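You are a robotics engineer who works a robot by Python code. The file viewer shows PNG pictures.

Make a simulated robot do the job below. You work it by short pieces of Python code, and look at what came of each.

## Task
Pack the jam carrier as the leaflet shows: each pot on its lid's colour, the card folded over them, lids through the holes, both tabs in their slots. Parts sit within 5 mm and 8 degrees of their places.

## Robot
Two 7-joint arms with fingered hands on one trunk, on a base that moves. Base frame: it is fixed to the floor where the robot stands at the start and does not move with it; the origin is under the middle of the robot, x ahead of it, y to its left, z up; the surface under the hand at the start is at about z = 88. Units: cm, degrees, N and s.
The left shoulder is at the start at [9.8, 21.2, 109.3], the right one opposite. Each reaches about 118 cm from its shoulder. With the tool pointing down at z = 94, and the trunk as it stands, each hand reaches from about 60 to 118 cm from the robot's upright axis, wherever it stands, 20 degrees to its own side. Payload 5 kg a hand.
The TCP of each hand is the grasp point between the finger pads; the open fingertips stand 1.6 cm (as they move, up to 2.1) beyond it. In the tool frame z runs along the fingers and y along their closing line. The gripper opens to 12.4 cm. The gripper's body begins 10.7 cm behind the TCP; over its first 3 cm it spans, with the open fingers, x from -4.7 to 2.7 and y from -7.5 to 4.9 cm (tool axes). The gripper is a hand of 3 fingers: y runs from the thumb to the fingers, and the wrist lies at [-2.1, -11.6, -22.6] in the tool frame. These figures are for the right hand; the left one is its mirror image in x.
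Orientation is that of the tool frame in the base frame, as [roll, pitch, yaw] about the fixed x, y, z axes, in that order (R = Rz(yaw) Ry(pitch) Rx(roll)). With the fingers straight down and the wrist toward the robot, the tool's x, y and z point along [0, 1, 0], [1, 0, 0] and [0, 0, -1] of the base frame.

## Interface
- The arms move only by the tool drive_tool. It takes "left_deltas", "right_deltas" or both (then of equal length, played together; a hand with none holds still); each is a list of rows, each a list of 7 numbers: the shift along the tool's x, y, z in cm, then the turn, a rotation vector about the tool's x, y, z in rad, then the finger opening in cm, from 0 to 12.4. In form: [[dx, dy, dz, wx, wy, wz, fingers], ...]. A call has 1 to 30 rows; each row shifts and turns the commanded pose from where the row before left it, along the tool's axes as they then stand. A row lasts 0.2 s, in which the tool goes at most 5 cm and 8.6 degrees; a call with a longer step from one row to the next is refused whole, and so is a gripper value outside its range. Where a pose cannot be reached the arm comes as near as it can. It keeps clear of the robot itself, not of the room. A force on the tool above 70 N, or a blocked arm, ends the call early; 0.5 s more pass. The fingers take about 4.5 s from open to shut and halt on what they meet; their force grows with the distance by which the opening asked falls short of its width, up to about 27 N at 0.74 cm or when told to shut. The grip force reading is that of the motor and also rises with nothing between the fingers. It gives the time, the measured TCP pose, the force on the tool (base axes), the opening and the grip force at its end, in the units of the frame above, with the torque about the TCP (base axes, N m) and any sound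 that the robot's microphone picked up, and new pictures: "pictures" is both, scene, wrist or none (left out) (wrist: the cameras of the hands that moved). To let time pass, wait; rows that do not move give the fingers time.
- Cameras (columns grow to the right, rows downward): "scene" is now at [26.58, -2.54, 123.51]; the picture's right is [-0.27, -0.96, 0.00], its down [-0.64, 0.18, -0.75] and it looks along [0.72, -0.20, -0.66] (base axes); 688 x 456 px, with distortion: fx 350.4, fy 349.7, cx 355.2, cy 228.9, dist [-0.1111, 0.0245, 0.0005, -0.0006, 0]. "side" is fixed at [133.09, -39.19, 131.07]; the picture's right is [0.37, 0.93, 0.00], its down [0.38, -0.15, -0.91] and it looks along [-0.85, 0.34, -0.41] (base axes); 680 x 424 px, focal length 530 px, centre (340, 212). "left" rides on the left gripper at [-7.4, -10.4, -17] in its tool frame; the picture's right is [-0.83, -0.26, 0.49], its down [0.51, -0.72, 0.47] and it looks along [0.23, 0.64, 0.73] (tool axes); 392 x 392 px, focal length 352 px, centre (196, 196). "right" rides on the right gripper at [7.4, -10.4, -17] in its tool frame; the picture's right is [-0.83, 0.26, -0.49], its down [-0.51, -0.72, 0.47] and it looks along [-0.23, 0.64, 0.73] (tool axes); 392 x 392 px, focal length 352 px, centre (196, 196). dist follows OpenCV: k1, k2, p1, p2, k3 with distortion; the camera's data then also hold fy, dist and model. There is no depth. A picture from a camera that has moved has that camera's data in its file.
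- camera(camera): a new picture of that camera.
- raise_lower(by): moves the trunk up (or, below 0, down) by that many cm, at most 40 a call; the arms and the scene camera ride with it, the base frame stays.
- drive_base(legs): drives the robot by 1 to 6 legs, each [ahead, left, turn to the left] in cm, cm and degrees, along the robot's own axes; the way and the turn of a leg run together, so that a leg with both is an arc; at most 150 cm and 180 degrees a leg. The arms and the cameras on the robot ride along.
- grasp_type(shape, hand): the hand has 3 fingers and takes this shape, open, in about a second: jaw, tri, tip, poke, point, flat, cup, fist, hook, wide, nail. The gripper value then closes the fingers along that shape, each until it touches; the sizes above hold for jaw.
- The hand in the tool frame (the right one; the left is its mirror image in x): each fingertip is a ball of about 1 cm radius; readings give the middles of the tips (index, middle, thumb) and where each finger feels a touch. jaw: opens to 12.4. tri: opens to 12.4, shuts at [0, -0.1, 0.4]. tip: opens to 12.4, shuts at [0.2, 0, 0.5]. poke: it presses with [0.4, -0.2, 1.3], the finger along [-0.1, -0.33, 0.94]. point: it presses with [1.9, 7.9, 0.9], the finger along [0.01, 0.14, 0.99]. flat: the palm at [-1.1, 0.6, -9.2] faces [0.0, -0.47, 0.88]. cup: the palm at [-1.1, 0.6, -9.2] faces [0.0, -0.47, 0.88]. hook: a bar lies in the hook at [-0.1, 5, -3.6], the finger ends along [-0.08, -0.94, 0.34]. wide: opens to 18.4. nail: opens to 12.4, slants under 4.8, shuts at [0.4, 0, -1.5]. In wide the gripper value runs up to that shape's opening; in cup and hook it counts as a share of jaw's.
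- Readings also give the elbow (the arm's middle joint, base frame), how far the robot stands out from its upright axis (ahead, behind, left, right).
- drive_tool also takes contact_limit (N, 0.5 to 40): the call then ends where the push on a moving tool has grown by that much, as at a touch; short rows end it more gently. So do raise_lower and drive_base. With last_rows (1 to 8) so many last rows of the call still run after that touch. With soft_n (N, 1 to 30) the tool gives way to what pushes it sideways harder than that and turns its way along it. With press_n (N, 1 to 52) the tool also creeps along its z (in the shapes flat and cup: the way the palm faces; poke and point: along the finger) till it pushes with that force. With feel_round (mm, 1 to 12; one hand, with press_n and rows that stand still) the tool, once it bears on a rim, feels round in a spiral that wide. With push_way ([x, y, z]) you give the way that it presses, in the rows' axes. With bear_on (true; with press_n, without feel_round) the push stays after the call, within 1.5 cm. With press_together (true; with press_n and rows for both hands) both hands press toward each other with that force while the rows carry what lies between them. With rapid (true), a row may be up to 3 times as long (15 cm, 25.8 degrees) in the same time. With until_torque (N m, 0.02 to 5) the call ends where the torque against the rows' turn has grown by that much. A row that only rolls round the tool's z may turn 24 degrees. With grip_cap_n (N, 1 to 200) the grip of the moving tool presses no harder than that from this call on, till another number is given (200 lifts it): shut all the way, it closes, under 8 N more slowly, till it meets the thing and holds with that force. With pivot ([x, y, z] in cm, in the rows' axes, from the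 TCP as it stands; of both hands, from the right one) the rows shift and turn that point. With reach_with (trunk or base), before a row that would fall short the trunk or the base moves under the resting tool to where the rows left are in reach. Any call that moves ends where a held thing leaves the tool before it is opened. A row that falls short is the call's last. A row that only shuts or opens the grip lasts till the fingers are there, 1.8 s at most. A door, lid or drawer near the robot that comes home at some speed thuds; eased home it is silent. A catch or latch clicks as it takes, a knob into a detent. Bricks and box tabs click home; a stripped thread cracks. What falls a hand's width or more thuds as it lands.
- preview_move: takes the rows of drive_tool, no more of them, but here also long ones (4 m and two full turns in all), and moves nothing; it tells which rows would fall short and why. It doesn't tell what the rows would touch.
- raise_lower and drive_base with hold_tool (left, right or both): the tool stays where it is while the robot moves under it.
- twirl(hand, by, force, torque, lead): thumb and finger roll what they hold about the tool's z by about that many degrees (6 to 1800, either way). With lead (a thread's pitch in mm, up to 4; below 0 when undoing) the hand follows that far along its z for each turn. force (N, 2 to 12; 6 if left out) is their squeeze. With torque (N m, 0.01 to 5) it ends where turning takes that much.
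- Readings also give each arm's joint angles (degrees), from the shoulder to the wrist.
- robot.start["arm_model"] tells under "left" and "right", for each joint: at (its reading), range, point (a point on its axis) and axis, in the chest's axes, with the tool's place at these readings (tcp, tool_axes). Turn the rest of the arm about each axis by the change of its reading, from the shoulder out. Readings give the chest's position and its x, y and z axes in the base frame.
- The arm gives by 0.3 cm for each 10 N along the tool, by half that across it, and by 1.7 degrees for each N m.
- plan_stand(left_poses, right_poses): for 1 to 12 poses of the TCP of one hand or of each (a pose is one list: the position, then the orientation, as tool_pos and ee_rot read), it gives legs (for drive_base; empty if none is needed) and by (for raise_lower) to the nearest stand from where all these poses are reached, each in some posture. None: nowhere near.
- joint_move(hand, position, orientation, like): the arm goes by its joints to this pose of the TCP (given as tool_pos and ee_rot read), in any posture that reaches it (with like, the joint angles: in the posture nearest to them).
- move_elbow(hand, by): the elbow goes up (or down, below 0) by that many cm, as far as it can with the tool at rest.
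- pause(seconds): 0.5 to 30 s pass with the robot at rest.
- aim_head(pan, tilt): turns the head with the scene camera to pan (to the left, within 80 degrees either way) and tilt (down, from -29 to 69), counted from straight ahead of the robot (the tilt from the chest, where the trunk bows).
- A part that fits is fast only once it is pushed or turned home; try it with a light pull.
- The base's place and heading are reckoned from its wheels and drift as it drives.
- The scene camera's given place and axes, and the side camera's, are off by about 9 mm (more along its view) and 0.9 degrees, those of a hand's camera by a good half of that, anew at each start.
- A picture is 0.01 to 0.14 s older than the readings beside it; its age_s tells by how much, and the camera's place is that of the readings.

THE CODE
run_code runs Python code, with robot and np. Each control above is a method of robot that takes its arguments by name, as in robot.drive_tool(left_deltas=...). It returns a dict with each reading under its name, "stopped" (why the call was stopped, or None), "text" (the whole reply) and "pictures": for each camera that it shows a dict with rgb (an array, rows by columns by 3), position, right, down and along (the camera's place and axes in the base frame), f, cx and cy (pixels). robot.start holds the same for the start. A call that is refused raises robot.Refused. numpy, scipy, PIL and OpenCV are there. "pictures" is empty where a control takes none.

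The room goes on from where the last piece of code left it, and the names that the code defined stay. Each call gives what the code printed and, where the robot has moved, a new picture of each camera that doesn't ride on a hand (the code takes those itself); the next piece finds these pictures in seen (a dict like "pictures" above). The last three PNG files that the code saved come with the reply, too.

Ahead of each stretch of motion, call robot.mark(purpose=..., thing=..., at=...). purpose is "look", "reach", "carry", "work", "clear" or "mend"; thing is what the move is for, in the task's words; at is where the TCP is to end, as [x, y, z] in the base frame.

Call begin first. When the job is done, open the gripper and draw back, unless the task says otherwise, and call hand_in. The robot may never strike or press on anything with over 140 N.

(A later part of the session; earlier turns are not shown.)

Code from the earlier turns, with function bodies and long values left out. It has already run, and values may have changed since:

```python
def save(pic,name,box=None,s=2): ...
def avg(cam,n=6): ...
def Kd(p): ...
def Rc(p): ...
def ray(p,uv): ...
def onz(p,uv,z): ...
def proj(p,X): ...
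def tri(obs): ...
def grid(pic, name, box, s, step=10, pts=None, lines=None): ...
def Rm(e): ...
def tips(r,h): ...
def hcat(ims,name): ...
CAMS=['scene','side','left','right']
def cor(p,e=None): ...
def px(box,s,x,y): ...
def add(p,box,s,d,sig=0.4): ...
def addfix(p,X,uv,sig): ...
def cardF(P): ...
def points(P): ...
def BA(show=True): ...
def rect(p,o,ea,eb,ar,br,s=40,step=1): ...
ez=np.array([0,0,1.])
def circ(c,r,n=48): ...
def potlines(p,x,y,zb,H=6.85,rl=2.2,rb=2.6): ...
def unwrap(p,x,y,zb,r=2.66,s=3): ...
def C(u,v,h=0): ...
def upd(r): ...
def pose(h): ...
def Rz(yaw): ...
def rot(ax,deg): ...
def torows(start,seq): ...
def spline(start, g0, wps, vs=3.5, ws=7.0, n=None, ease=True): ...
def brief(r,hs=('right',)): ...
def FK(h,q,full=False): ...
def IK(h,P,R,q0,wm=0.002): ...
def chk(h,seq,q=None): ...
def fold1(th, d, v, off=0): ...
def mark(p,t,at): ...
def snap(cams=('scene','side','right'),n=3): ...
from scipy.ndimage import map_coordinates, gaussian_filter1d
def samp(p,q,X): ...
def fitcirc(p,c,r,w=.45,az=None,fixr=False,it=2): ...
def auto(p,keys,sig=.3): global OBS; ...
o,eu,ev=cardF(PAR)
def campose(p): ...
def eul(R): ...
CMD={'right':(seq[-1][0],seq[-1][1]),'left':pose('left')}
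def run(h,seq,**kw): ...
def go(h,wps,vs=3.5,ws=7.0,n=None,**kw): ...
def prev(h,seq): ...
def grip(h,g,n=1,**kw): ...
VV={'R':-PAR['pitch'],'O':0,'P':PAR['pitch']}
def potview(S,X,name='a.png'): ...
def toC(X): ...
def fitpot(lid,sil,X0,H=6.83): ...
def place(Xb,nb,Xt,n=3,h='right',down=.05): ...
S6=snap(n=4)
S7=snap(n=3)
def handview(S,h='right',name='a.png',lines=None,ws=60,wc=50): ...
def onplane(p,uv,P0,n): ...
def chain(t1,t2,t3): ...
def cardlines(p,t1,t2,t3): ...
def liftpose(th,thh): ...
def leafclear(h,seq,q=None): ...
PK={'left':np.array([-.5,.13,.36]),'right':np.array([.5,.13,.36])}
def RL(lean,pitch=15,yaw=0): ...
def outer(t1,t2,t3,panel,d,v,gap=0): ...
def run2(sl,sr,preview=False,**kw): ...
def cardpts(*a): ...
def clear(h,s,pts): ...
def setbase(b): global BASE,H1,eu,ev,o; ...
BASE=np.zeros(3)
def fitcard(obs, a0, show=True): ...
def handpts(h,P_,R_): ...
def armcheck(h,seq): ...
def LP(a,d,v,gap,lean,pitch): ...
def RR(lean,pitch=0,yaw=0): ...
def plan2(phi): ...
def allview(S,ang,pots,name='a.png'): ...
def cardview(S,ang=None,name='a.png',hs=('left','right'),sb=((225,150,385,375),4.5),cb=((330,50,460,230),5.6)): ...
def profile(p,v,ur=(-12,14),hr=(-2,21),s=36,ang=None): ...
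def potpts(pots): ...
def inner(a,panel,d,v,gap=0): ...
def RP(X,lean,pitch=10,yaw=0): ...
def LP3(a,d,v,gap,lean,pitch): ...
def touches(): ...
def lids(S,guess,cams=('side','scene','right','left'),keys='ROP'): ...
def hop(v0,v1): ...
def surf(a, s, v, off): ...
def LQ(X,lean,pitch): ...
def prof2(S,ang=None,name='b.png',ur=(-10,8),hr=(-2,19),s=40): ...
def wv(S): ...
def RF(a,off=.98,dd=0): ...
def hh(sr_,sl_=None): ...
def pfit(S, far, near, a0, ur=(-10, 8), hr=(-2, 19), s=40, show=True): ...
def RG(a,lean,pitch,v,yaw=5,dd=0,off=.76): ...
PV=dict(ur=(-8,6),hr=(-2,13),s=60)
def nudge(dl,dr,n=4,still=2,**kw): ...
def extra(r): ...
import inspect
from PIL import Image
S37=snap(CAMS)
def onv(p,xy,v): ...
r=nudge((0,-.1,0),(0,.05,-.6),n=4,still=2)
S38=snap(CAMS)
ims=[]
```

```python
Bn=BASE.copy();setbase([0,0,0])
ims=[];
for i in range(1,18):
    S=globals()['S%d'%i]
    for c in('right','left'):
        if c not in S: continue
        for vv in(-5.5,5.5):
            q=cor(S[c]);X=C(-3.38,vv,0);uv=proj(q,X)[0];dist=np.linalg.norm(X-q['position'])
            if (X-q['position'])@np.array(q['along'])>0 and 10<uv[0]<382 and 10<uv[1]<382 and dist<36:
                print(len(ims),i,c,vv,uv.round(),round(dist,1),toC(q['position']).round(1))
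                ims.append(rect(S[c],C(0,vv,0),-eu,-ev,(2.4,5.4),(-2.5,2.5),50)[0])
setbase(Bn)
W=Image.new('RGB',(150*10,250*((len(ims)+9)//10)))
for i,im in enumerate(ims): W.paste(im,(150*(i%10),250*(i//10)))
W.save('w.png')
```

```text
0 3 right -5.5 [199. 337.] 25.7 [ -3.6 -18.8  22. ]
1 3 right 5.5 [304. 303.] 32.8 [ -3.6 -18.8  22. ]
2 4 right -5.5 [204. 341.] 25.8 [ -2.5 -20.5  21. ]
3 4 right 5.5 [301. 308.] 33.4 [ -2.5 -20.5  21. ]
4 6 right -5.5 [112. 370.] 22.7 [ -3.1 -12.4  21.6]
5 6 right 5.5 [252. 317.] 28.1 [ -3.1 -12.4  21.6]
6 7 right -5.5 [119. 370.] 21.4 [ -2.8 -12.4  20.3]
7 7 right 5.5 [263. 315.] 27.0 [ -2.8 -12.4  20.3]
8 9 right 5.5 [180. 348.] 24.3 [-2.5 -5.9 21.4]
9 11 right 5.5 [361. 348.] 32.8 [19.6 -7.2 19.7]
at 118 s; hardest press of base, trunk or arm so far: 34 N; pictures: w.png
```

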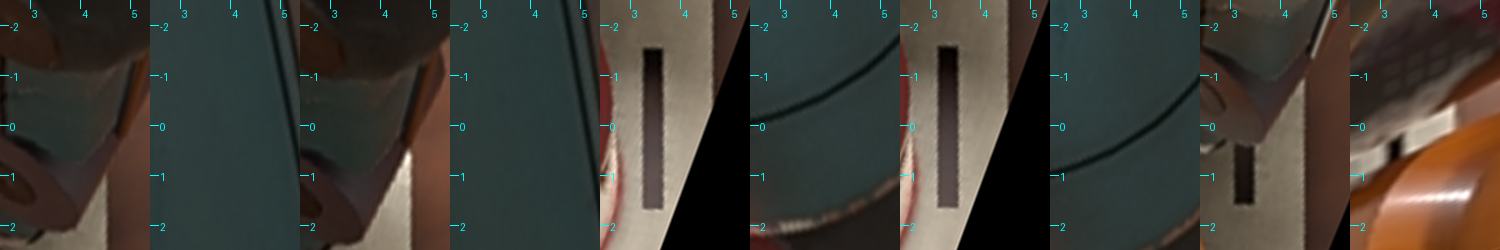

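```python
def edges(pr,a,thr=.25):
    g=np.gradient(gaussian_filter1d(pr**2.2,3));m=np.abs(g).max()
    return [(round(a[i],3),round(g[i]/m,2)) for i in range(2,len(g)-2) if abs(g[i])>thr*m and abs(g[i])>=abs(g[i-1]) and abs(g[i])>abs(g[i+1])]
setbase([0,0,0])
for S in(S6,S7):
    im,arr,a,b=rect(S['right'],C(0,-5.5,0),-eu,-ev,(2.9,5.0),(-1.4,-.6),150);print(edges(arr.astype(float).mean(axis=(0,2)),a))
setbase(Bn)
for S in(S37,S38):
    im,arr,a,b=rect(S['right'],C(0,-5.5,0),-eu,-ev,(2.9,5.0),(-1.0,0),150);print(edges(arr.astype(float).mean(axis=(0,2)),a))
hcat([profile(S38['right'],-10.2,(-5,-2),(0,6.5),130),profile(S38['left'],-10.4,(-5,-2),(-.8,5.7),130),profile(S37['left'],-10.4,(-5,-2),(-.8,5.7),130)],'w.png')
```

```text
[(np.float64(3.243), np.float64(-0.78)), (np.float64(3.677), np.float64(0.97)), (np.float64(4.643), np.float64(-1.0))]
[(np.float64(3.143), np.float64(-0.83)), (np.float64(3.583), np.float64(0.88)), (np.float64(4.543), np.float64(-1.0))]
[(np.float64(3.53), np.float64(-0.36)), (np.float64(3.663), np.float64(1.0)), (np.float64(4.63), np.float64(-0.78))]
[(np.float64(3.383), np.float64(-0.31)), (np.float64(3.563), np.float64(1.0)), (np.float64(4.537), np.float64(-0.89))]
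at 118 s; hardest press of base, trunk or arm so far: 34 N; pictures: w.png
```

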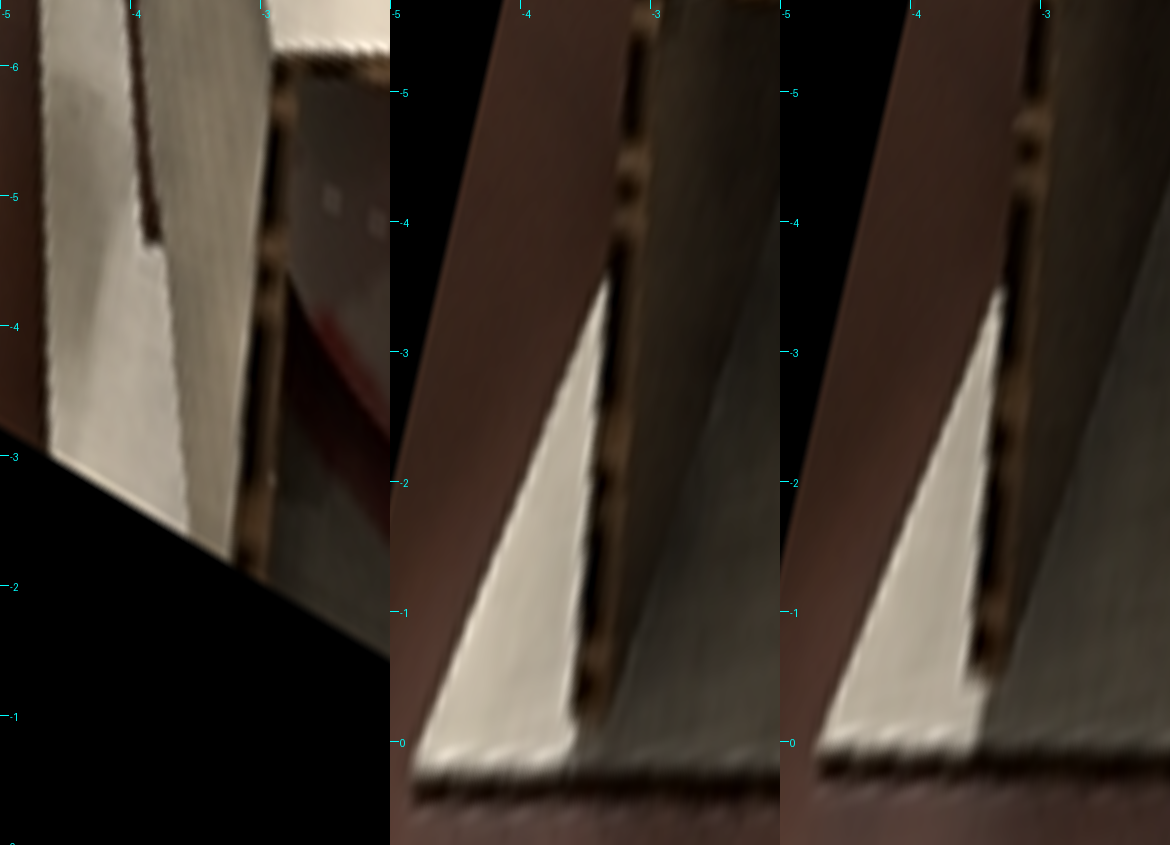

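```python
mark('work','tabs into their slots',CMD['right'][0]-.25*eu-.15*ez)
r=nudge((0,0,0),(-.25,0,-.15),n=4,still=2)
extra(r);touches()
S39=snap(CAMS)
prof2(S39,None,**PV)
def tabview(S):
    im,arr,a,b=rect(S['right'],C(0,-5.5,0),-eu,-ev,(2.9,5.0),(-1.0,0),150);print(edges(arr.astype(float).mean(axis=(0,2)),a))
    hcat([rect(S['right'],C(0,0,0),-eu,-ev,(2.4,5.2),(2.5,8.5),140)[0],profile(S['right'],-10.2,(-5,-2),(0,6.5),130),profile(S['left'],-10.4,(-5,-2),(-.8,5.7),130)],'w.png')
tabview(S39)
lids(S39,{k:(.2,VV[k]) for k in 'ROP'},('side','scene'))
```

```text
stopped None {'clock': 119.6, 'hardest press of base, trunk or arm so far': '34 N', 'stops so far': 1} [[1.0, 0.34, 1.12], None, None]
left F [ 4.64  1.18 -0.16] tip [ 4.56 -3.96  2.94] touch [array([ 3.88, -3.94,  2.97]), None, None]
right F [-3.25 -0.82  2.13] tip [-4.17 -3.33  4.08] touch [array([-3.35, -3.02,  3.78]), None, None]
[(np.float64(3.57), np.float64(-0.32)), (np.float64(3.73), np.float64(1.0)), (np.float64(4.703), np.float64(-0.84))]
R side [ 0.14 -0.02] r2.09 q0.71 | scene [ 0.13 -0.05] r2.10 q0.81
O side [ 0.18 -0.03] r2.11 q0.62 | scene [0.18 0.01] r2.13 q0.70
P side [ 0.19 -0.13] r2.10 q0.68 | scene [ 0.18 -0.06] r2.10 q0.59
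at 120 s; hardest press of base, trunk or arm so far: 34 N; pictures: scene, side, b.png, w.png
```

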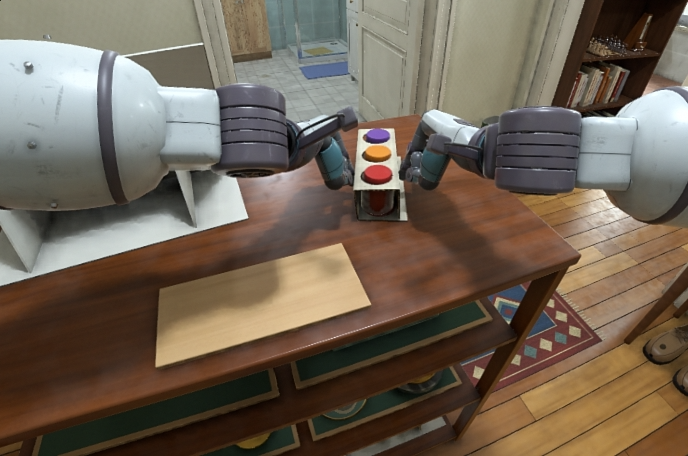

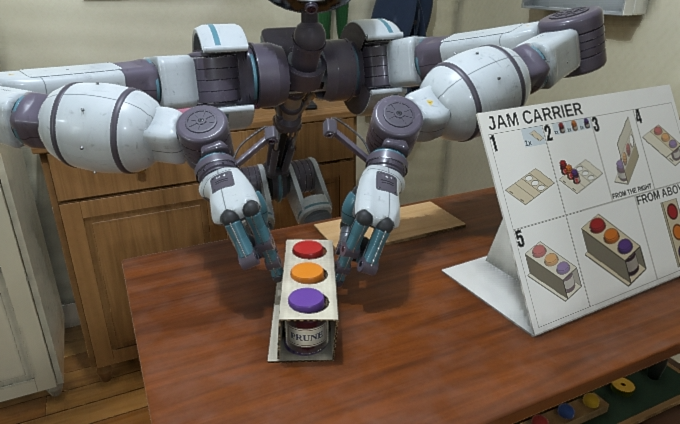

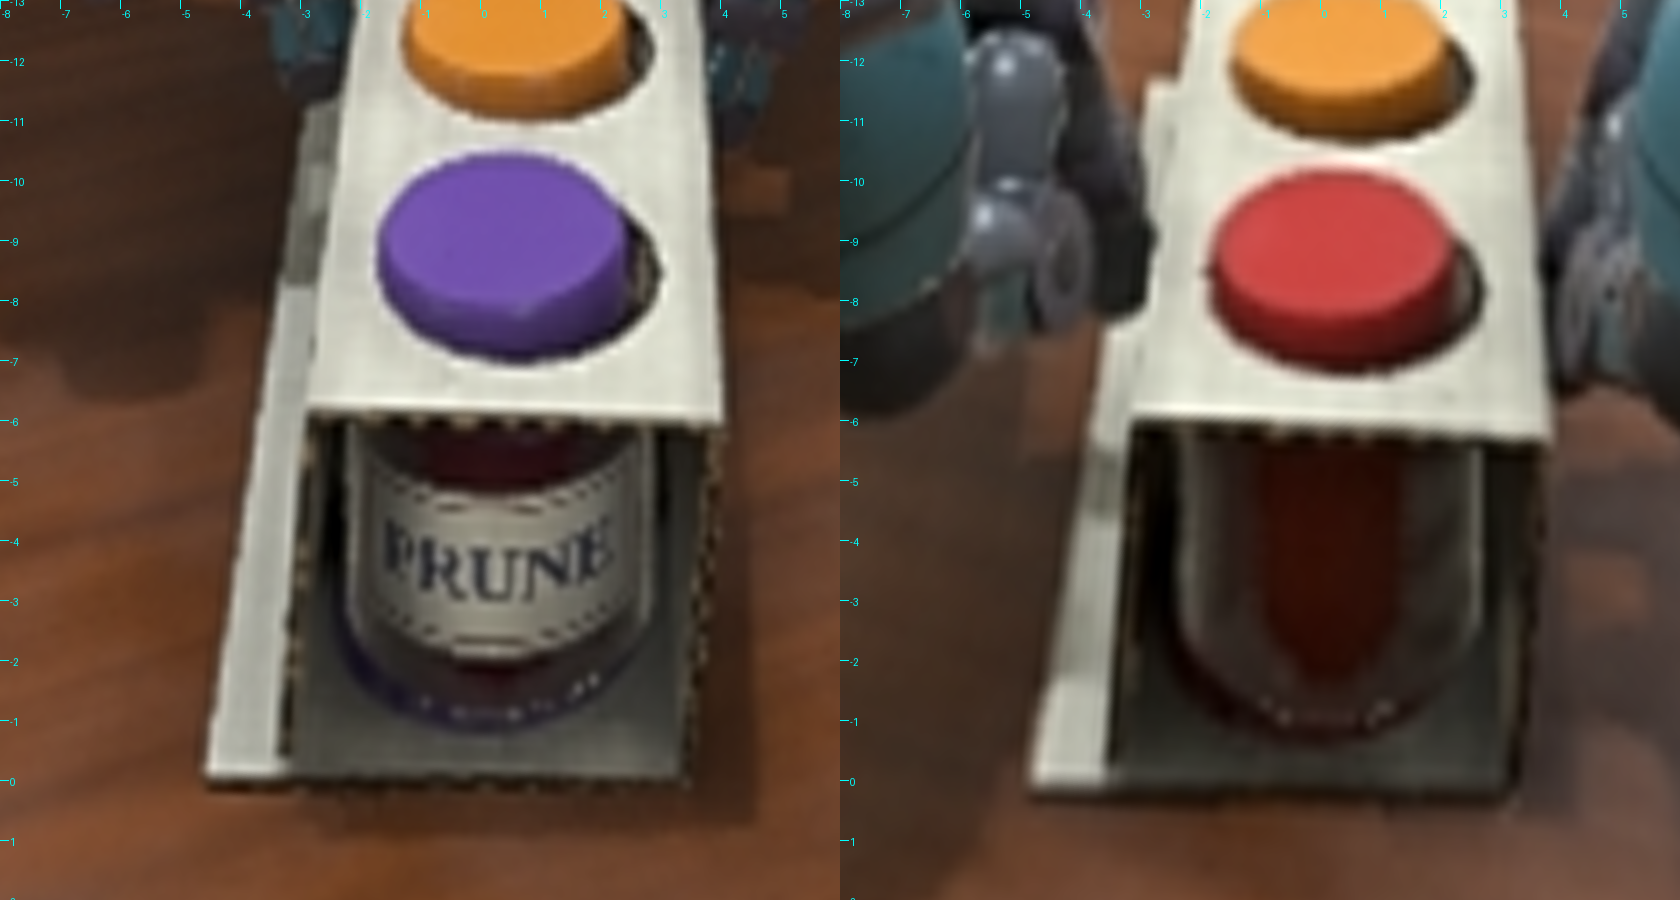

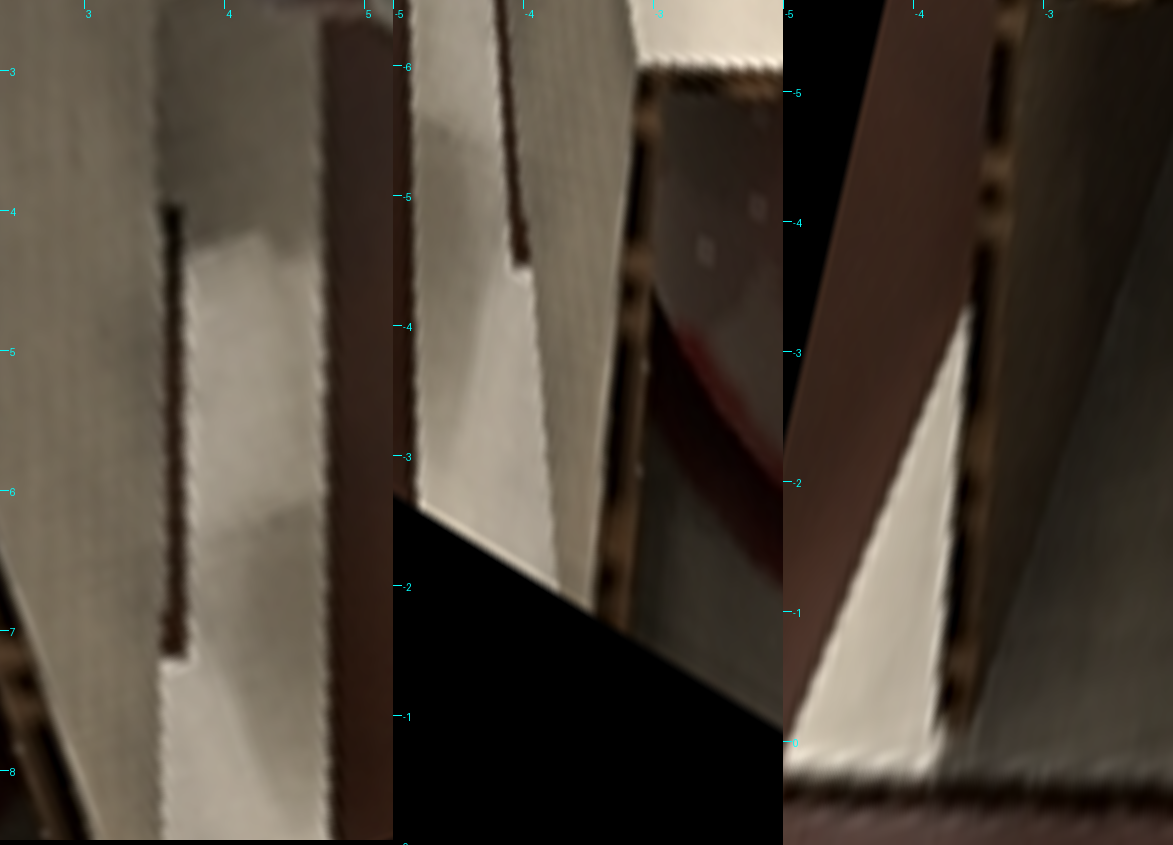

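```python
r=nudge((0,0,0),(-.1,0,-.15),n=2,still=2)
extra(r);touches()
S40=snap(CAMS)
prof2(S40,None,**PV)
tabview(S40)
```

```text
stopped None {'clock': 120.6, 'heard': 'click, click', 'hardest press of base, trunk or arm so far': '34 N', 'stops so far': 1} [[1.03, 0.47, 1.13], None, None]
left F [4.1  1.37 0.03] tip [ 4.53 -3.96  2.93] touch [array([ 3.73, -3.96,  3.07]), None, None]
right F [-3.34 -1.56  0.45] tip [-4.14 -3.21  3.92] touch [array([-3.28, -2.93,  3.54]), None, None]
[(np.float64(3.823), np.float64(0.74)), (np.float64(4.783), np.float64(-1.0))]
at 121 s; hardest press of base, trunk or arm so far: 34 N; pictures: scene, side, b.png, w.png
```

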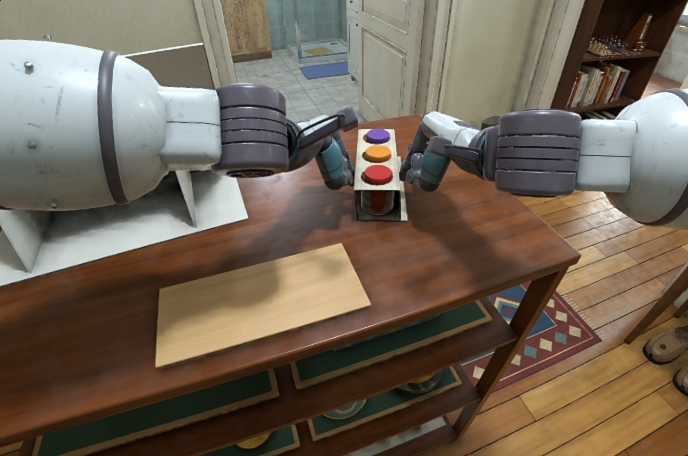

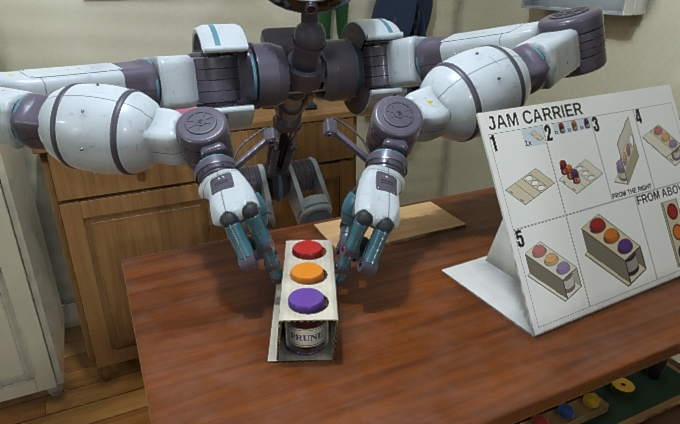

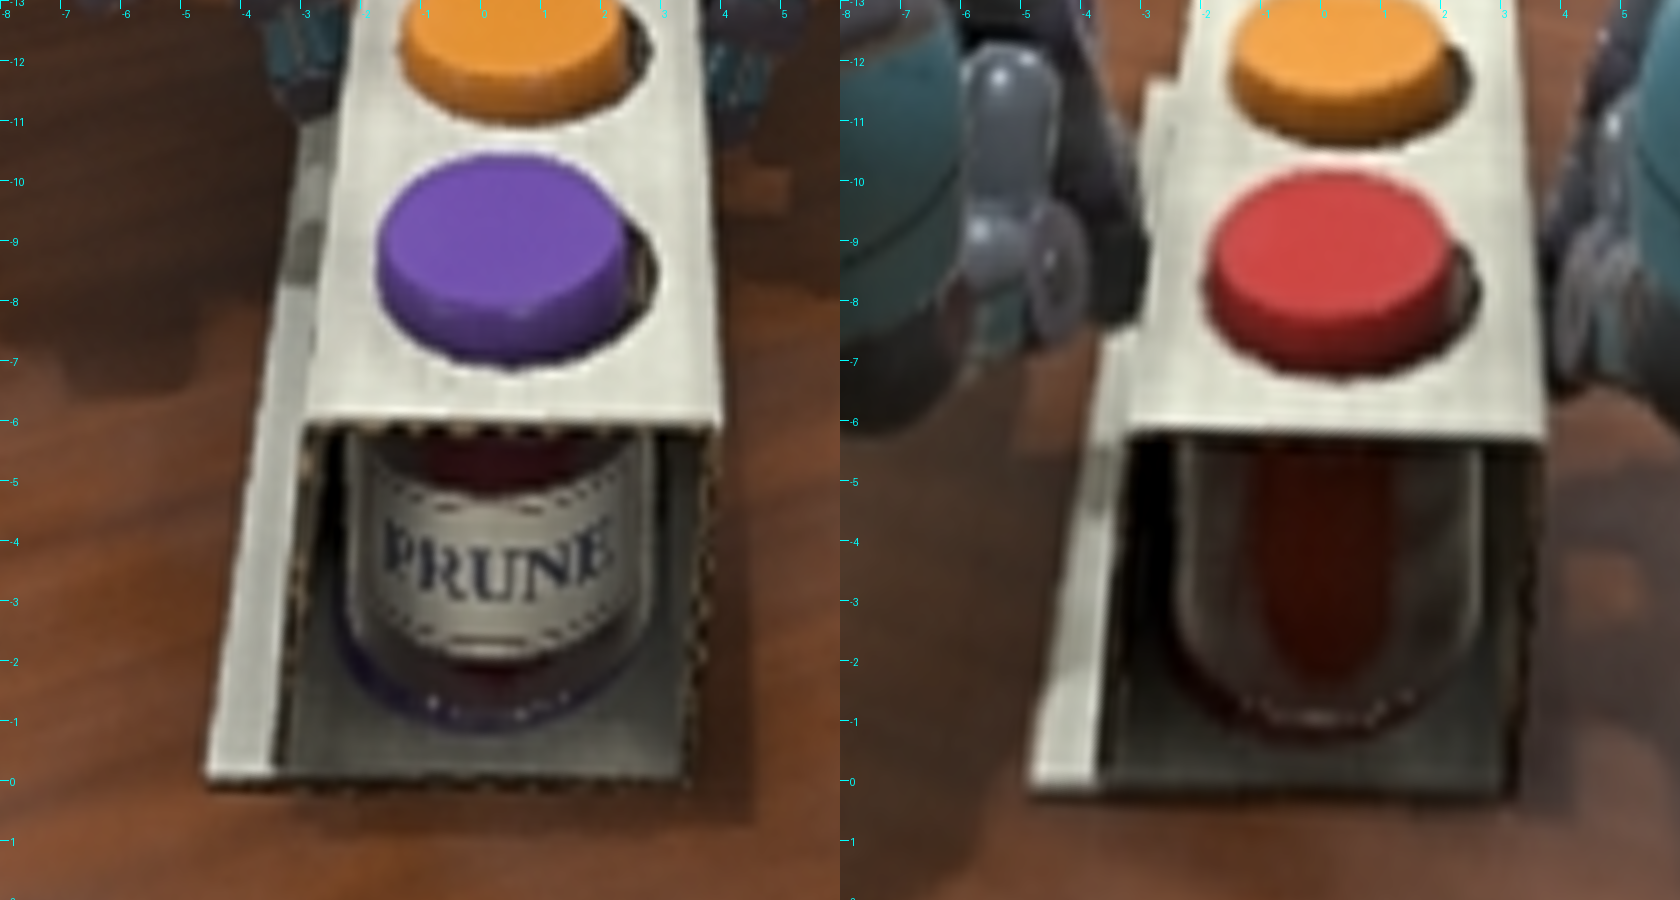

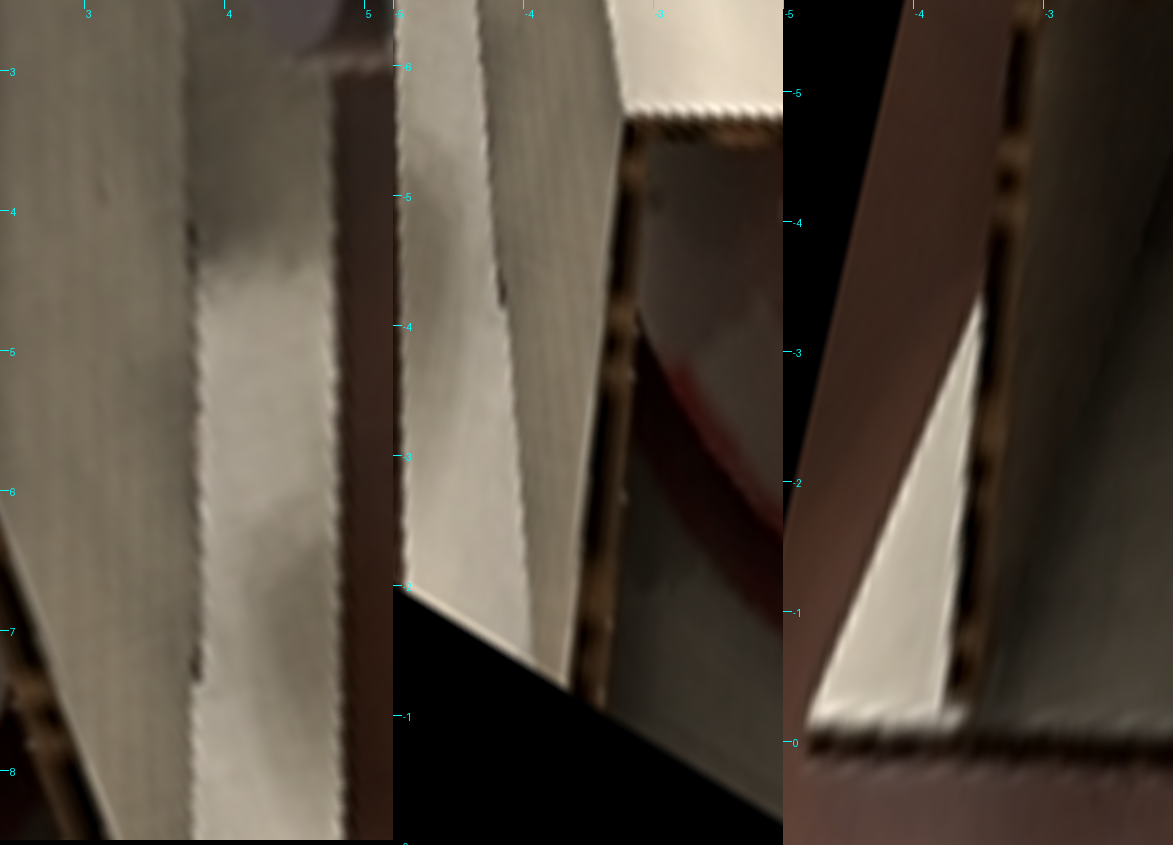

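```python
setbase([1.74-.24-.09,-.04-.05,-4.43+.65])
prof2(S40,(85,93.7,86.3),**PV)
lids(S40,{k:(.2,VV[k]) for k in 'ROP'},('side','scene'));touches()
for h in('left','right'): print(h,toC(CMD[h][0]+CMD[h][1]@PK[h]))
f=lambda d:d[0]*eu+d[1]*ev+d[2]*ez
print(hh((CMD['right'][0],CMD['right'][1],0)),hh((CMD['right'][0]+f((-.15,-.3,-2)),CMD['right'][1],0)))
```

```text
R side [0.27 0.04] r2.10 q0.68 | scene [ 0.28 -0.02] r2.11 q0.79
O side [0.27 0.04] r2.10 q0.68 | scene [0.26 0.02] r2.13 q0.58
P side [ 0.21 -0.07] r2.11 q0.71 | scene [ 0.19 -0.03] r2.11 q0.62
left F [4.09 1.42 0.03] tip [ 4.66 -3.86  2.93] touch [array([ 3.87, -3.88,  3.07]), None, None]
right F [-3.33 -1.6   0.45] tip [-4.01 -3.21  3.92] touch [array([-3.15, -2.92,  3.54]), None, None]
left [ 4.32 -4.02  2.9 ]
right [-3.73 -3.32  3.95]
3.9 4.6
at 121 s; hardest press of base, trunk or arm so far: 34 N; pictures: b.png
```

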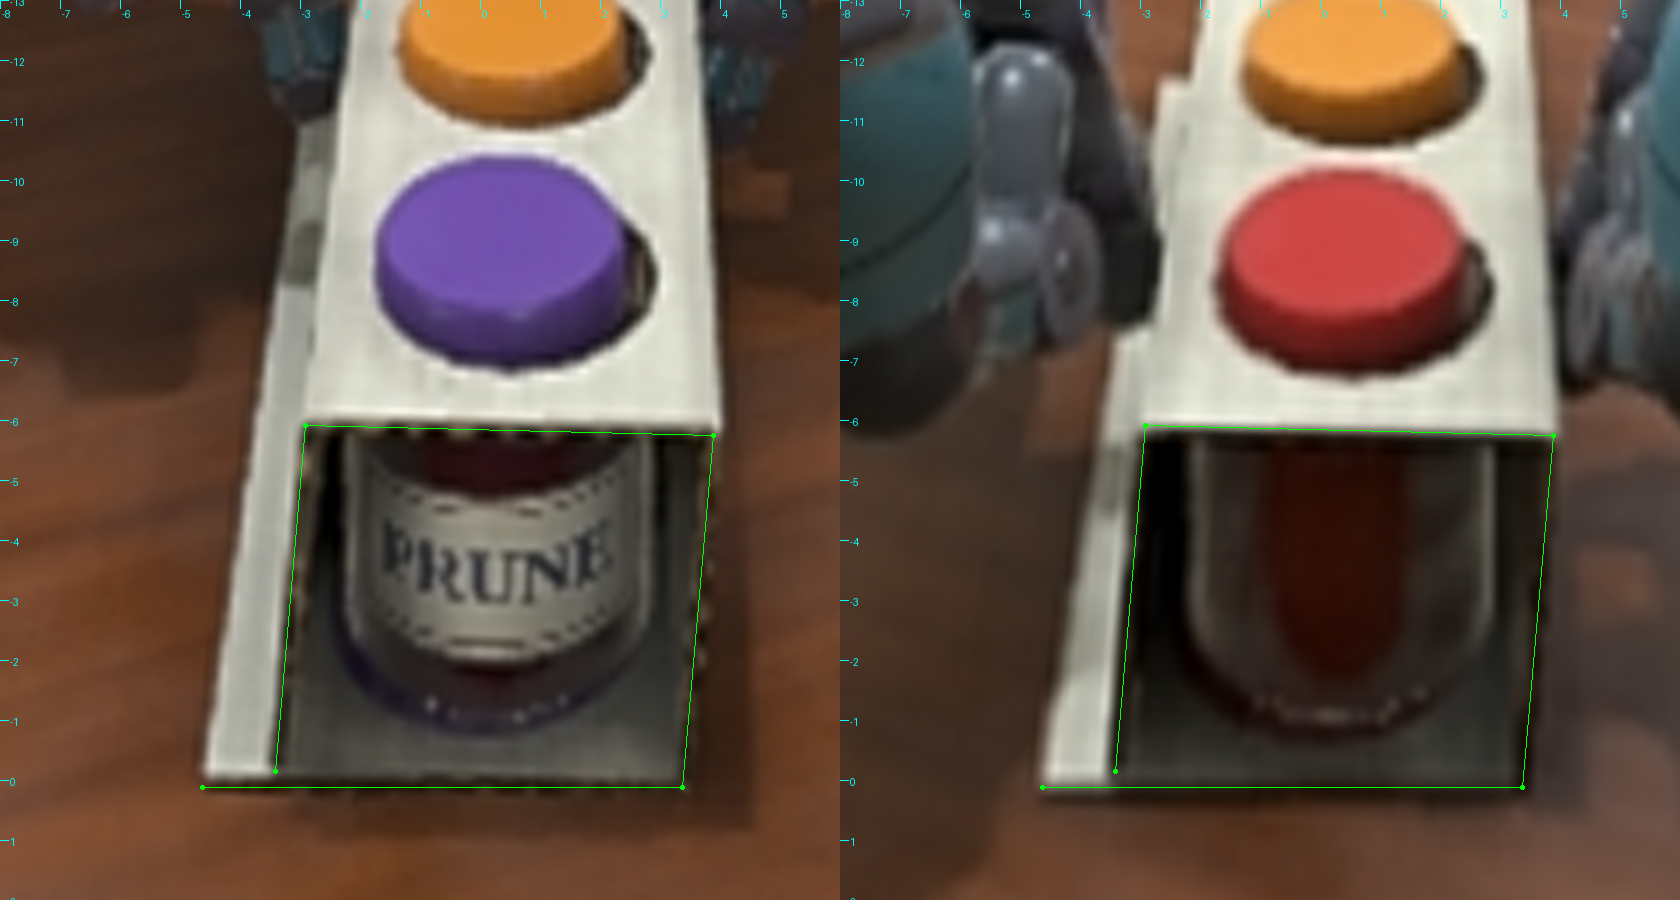

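```python
d=(-.15,-.3,-1.8)
X,rr=handpts('right',CMD['right'][0]+f(d),CMD['right'][1]);low=(X[:,2]-rr-88).round(1);print(low)
assert low.min()>.8
mark('work','tabs pressed home',CMD['right'][0]+f(d))
r=nudge((0,.15,0),d,n=6,still=2,contact_limit=12)
extra(r);touches()
S41=snap(CAMS)
prof2(S41,(85,93.7,86.3),**PV)
tabview(S41)
lids(S41,{k:(.2,VV[k]) for k in 'ROP'},('side','scene'))
```

```text
[ 1.5  3.3  5.9 10.2  4.3  3.4  8.7  6.2  4.1  5.5  8.5  9.2 11.1 12.8 14.  14.5]
stopped None {'clock': 122.7, 'hardest press of base, trunk or arm so far': '34 N', 'stops so far': 1} [[1.05, 0.51, 1.02], None, None]
left F [ 3.18 -0.39  0.27] tip [ 4.56 -3.88  2.85] touch [array([ 3.83, -3.91,  3.  ]), None, None]
right F [-3.16  0.72  1.96] tip [-4.23 -3.35  2.14] touch [array([-3.45, -3.13,  1.95]), None, None]
[(np.float64(3.617), np.float64(0.77)), (np.float64(4.57), np.float64(-1.0))]
R side [0.27 0.04] r2.09 q0.63 | scene [ 0.27 -0.06] r2.11 q0.82
O side [0.27 0.03] r2.10 q0.67 | scene [ 0.25 -0.02] r2.14 q0.67
P side [ 0.22 -0.07] r2.10 q0.77 | scene [ 0.17 -0.  ] r2.15 q0.44
at 123 s; hardest press of base, trunk or arm so far: 34 N; pictures: scene, side, b.png, w.png
```

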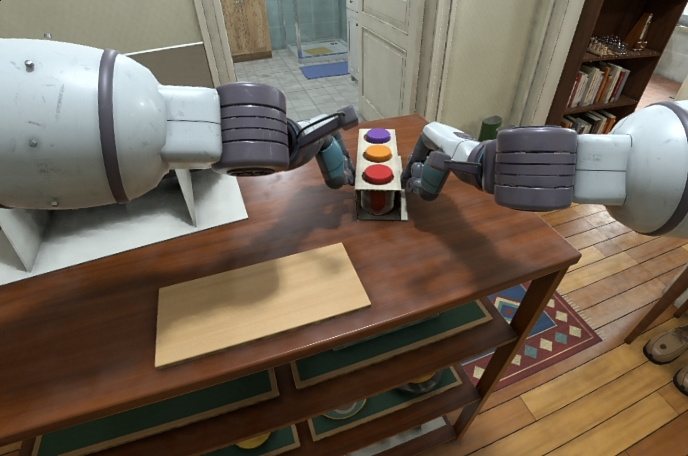

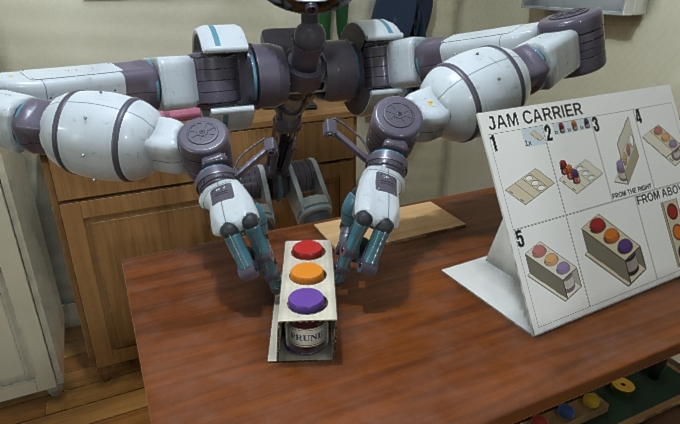

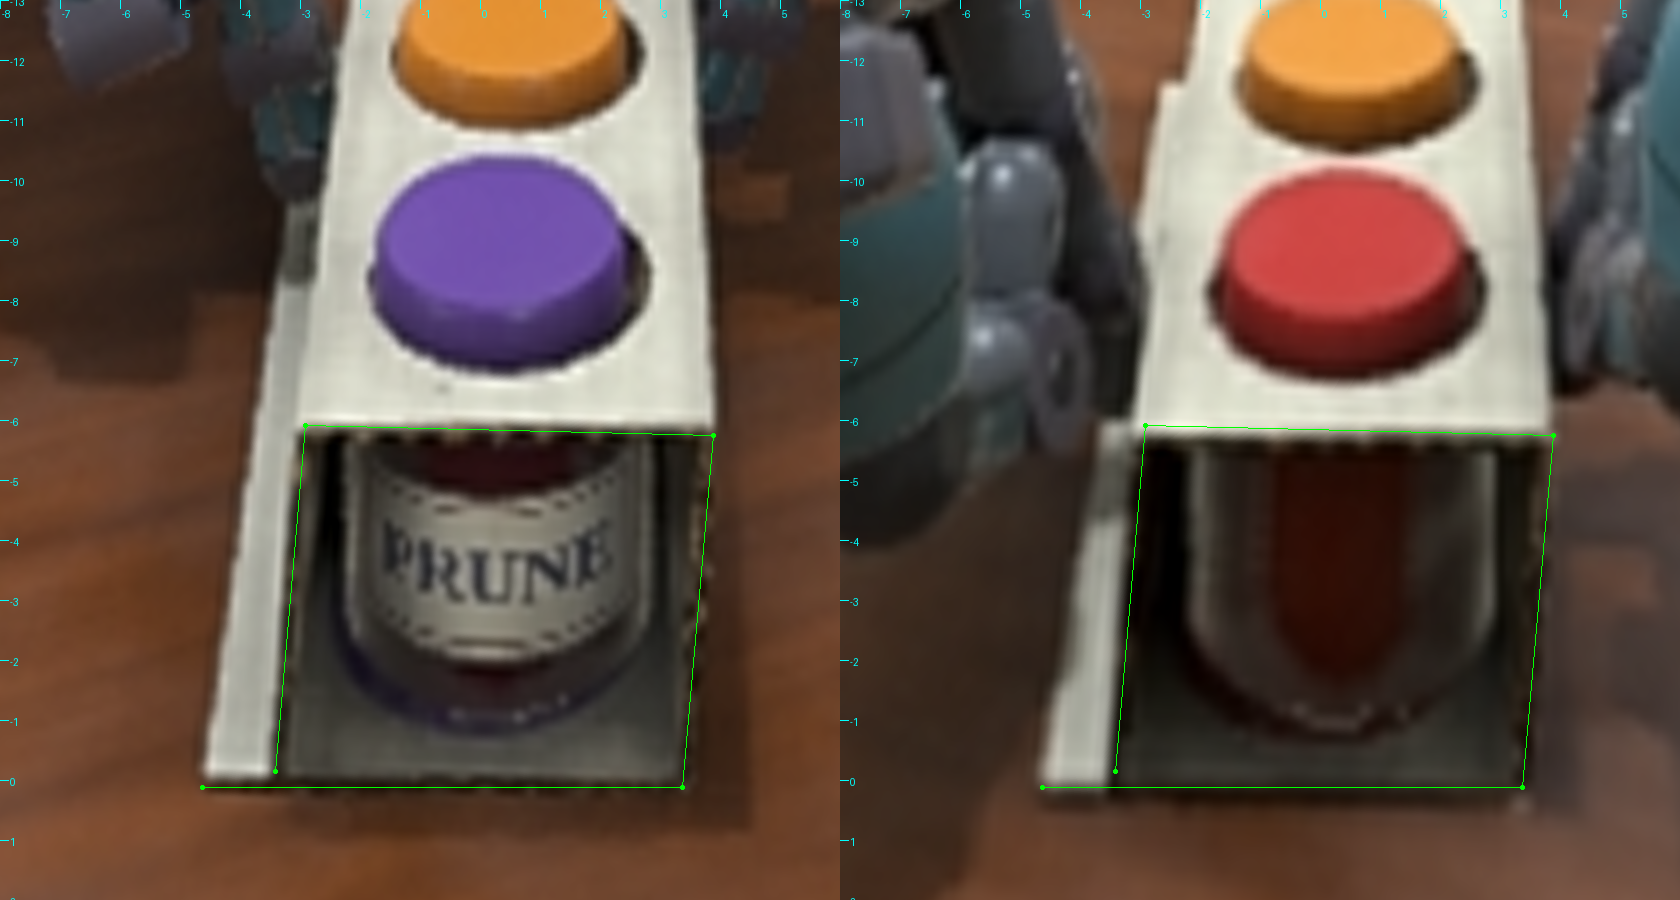

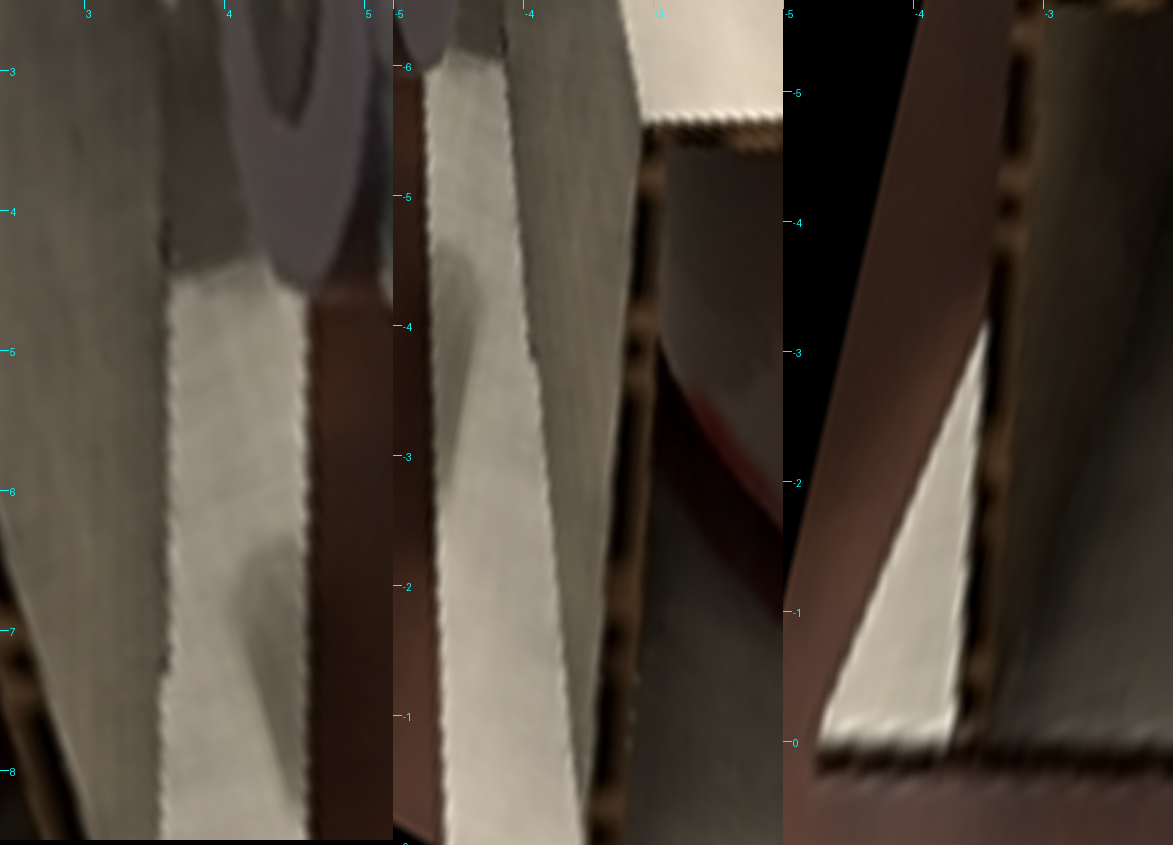

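```python
RLc=CMD['left'][1];Lt=lambda u,v,h:(C(u,v,h)-RLc@PK['left'],RLc,0)
print(toC(CMD['left'][0]+RLc@PK['left']))
sl=[Lt(4.7,-3.85,2.95),Lt(5.0,-3.7,3.4),Lt(5.15,-3.5,4.2),Lt(5.05,-3.35,4.8),Lt(4.75,-3.3,4.95)]+[Lt(u,-3.3,4.95) for u in(4.45,4.2,4.0,3.85,3.75,3.75,3.75)]
sr=[(CMD['right'][0]+f((-.15*t,0,0)),CMD['right'][1],0) for t in(0,0,0,0,0,0,.25,.6,.85,1,1,1)]
armcheck('left',[sl[2],sl[-1]]);print(run2(sl,sr,preview=True))
mark('work','card squared over the pots',sl[-1][0])
r=run2(sl,sr,contact_limit=12)
extra(r);touches()
S42=snap(CAMS)
prof2(S42,(90,90,90),**PV);wv(S42)
lids(S42,{k:(0,VV[k]) for k in 'ROP'},('side','scene'))
```

```text
[ 4.32 -3.87  2.9 ]
left leaflet-hand, leaflet-forearm, elbow z, wrist z
 [[ 10.6  11.7]
 [  9.1   9.4]
 [120.  120.5]
 [109.7 110.5]] [ 142.   28. -107.  115.   47.  -48.  106.]
every row is in reach
left fingertips at the last pose, as now bent (base frame): [[73.2, -16.6, 93.2], [72.5, -12.1, 97.9], [72.0, -14.3, 98.2]]
right fingertips at the last pose, as now bent (base frame): [[70.4, -24.0, 90.4], [66.8, -27.1, 94.8], [67.5, -24.9, 95.1]]
stopped stopped in row 11 (left hand): the force on the tool changed by as much as was asked; the commanded pose now lies on the row's line, as far along as the tool got {'clock': 125.7, 'hardest press of base, trunk or arm so far': '34 N', 'stops so far': 1, 'stopped in row 11 (left hand)': "the force on the tool changed by as much as was asked; the commanded pose now lies on the row's line, as far along as the tool got"} [[1.02, 0.37, 1.07], None, None]
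left F [ 5.46 -1.06  0.2 ] tip [ 4.44 -3.29  4.84] touch [array([ 3.73, -3.28,  4.96]), None, None]
right F [-2.4  0.1 -0.3] tip [-4.45 -3.47  2.17] touch [array([-3.67, -3.35,  1.88]), None, None]
R side [-0.01  0.01] r2.10 q0.67 | scene [-0.01  0.01] r2.11 q0.77
O side [-0.01  0.03] r2.11 q0.73 | scene [-0.02  0.06] r2.14 q0.66
P side [-0.06 -0.08] r2.11 q0.75 | scene [-0.07  0.01] r2.13 q0.66
at 126 s; hardest press of base, trunk or arm so far: 34 N; pictures: scene, side, b.png, w.png
```

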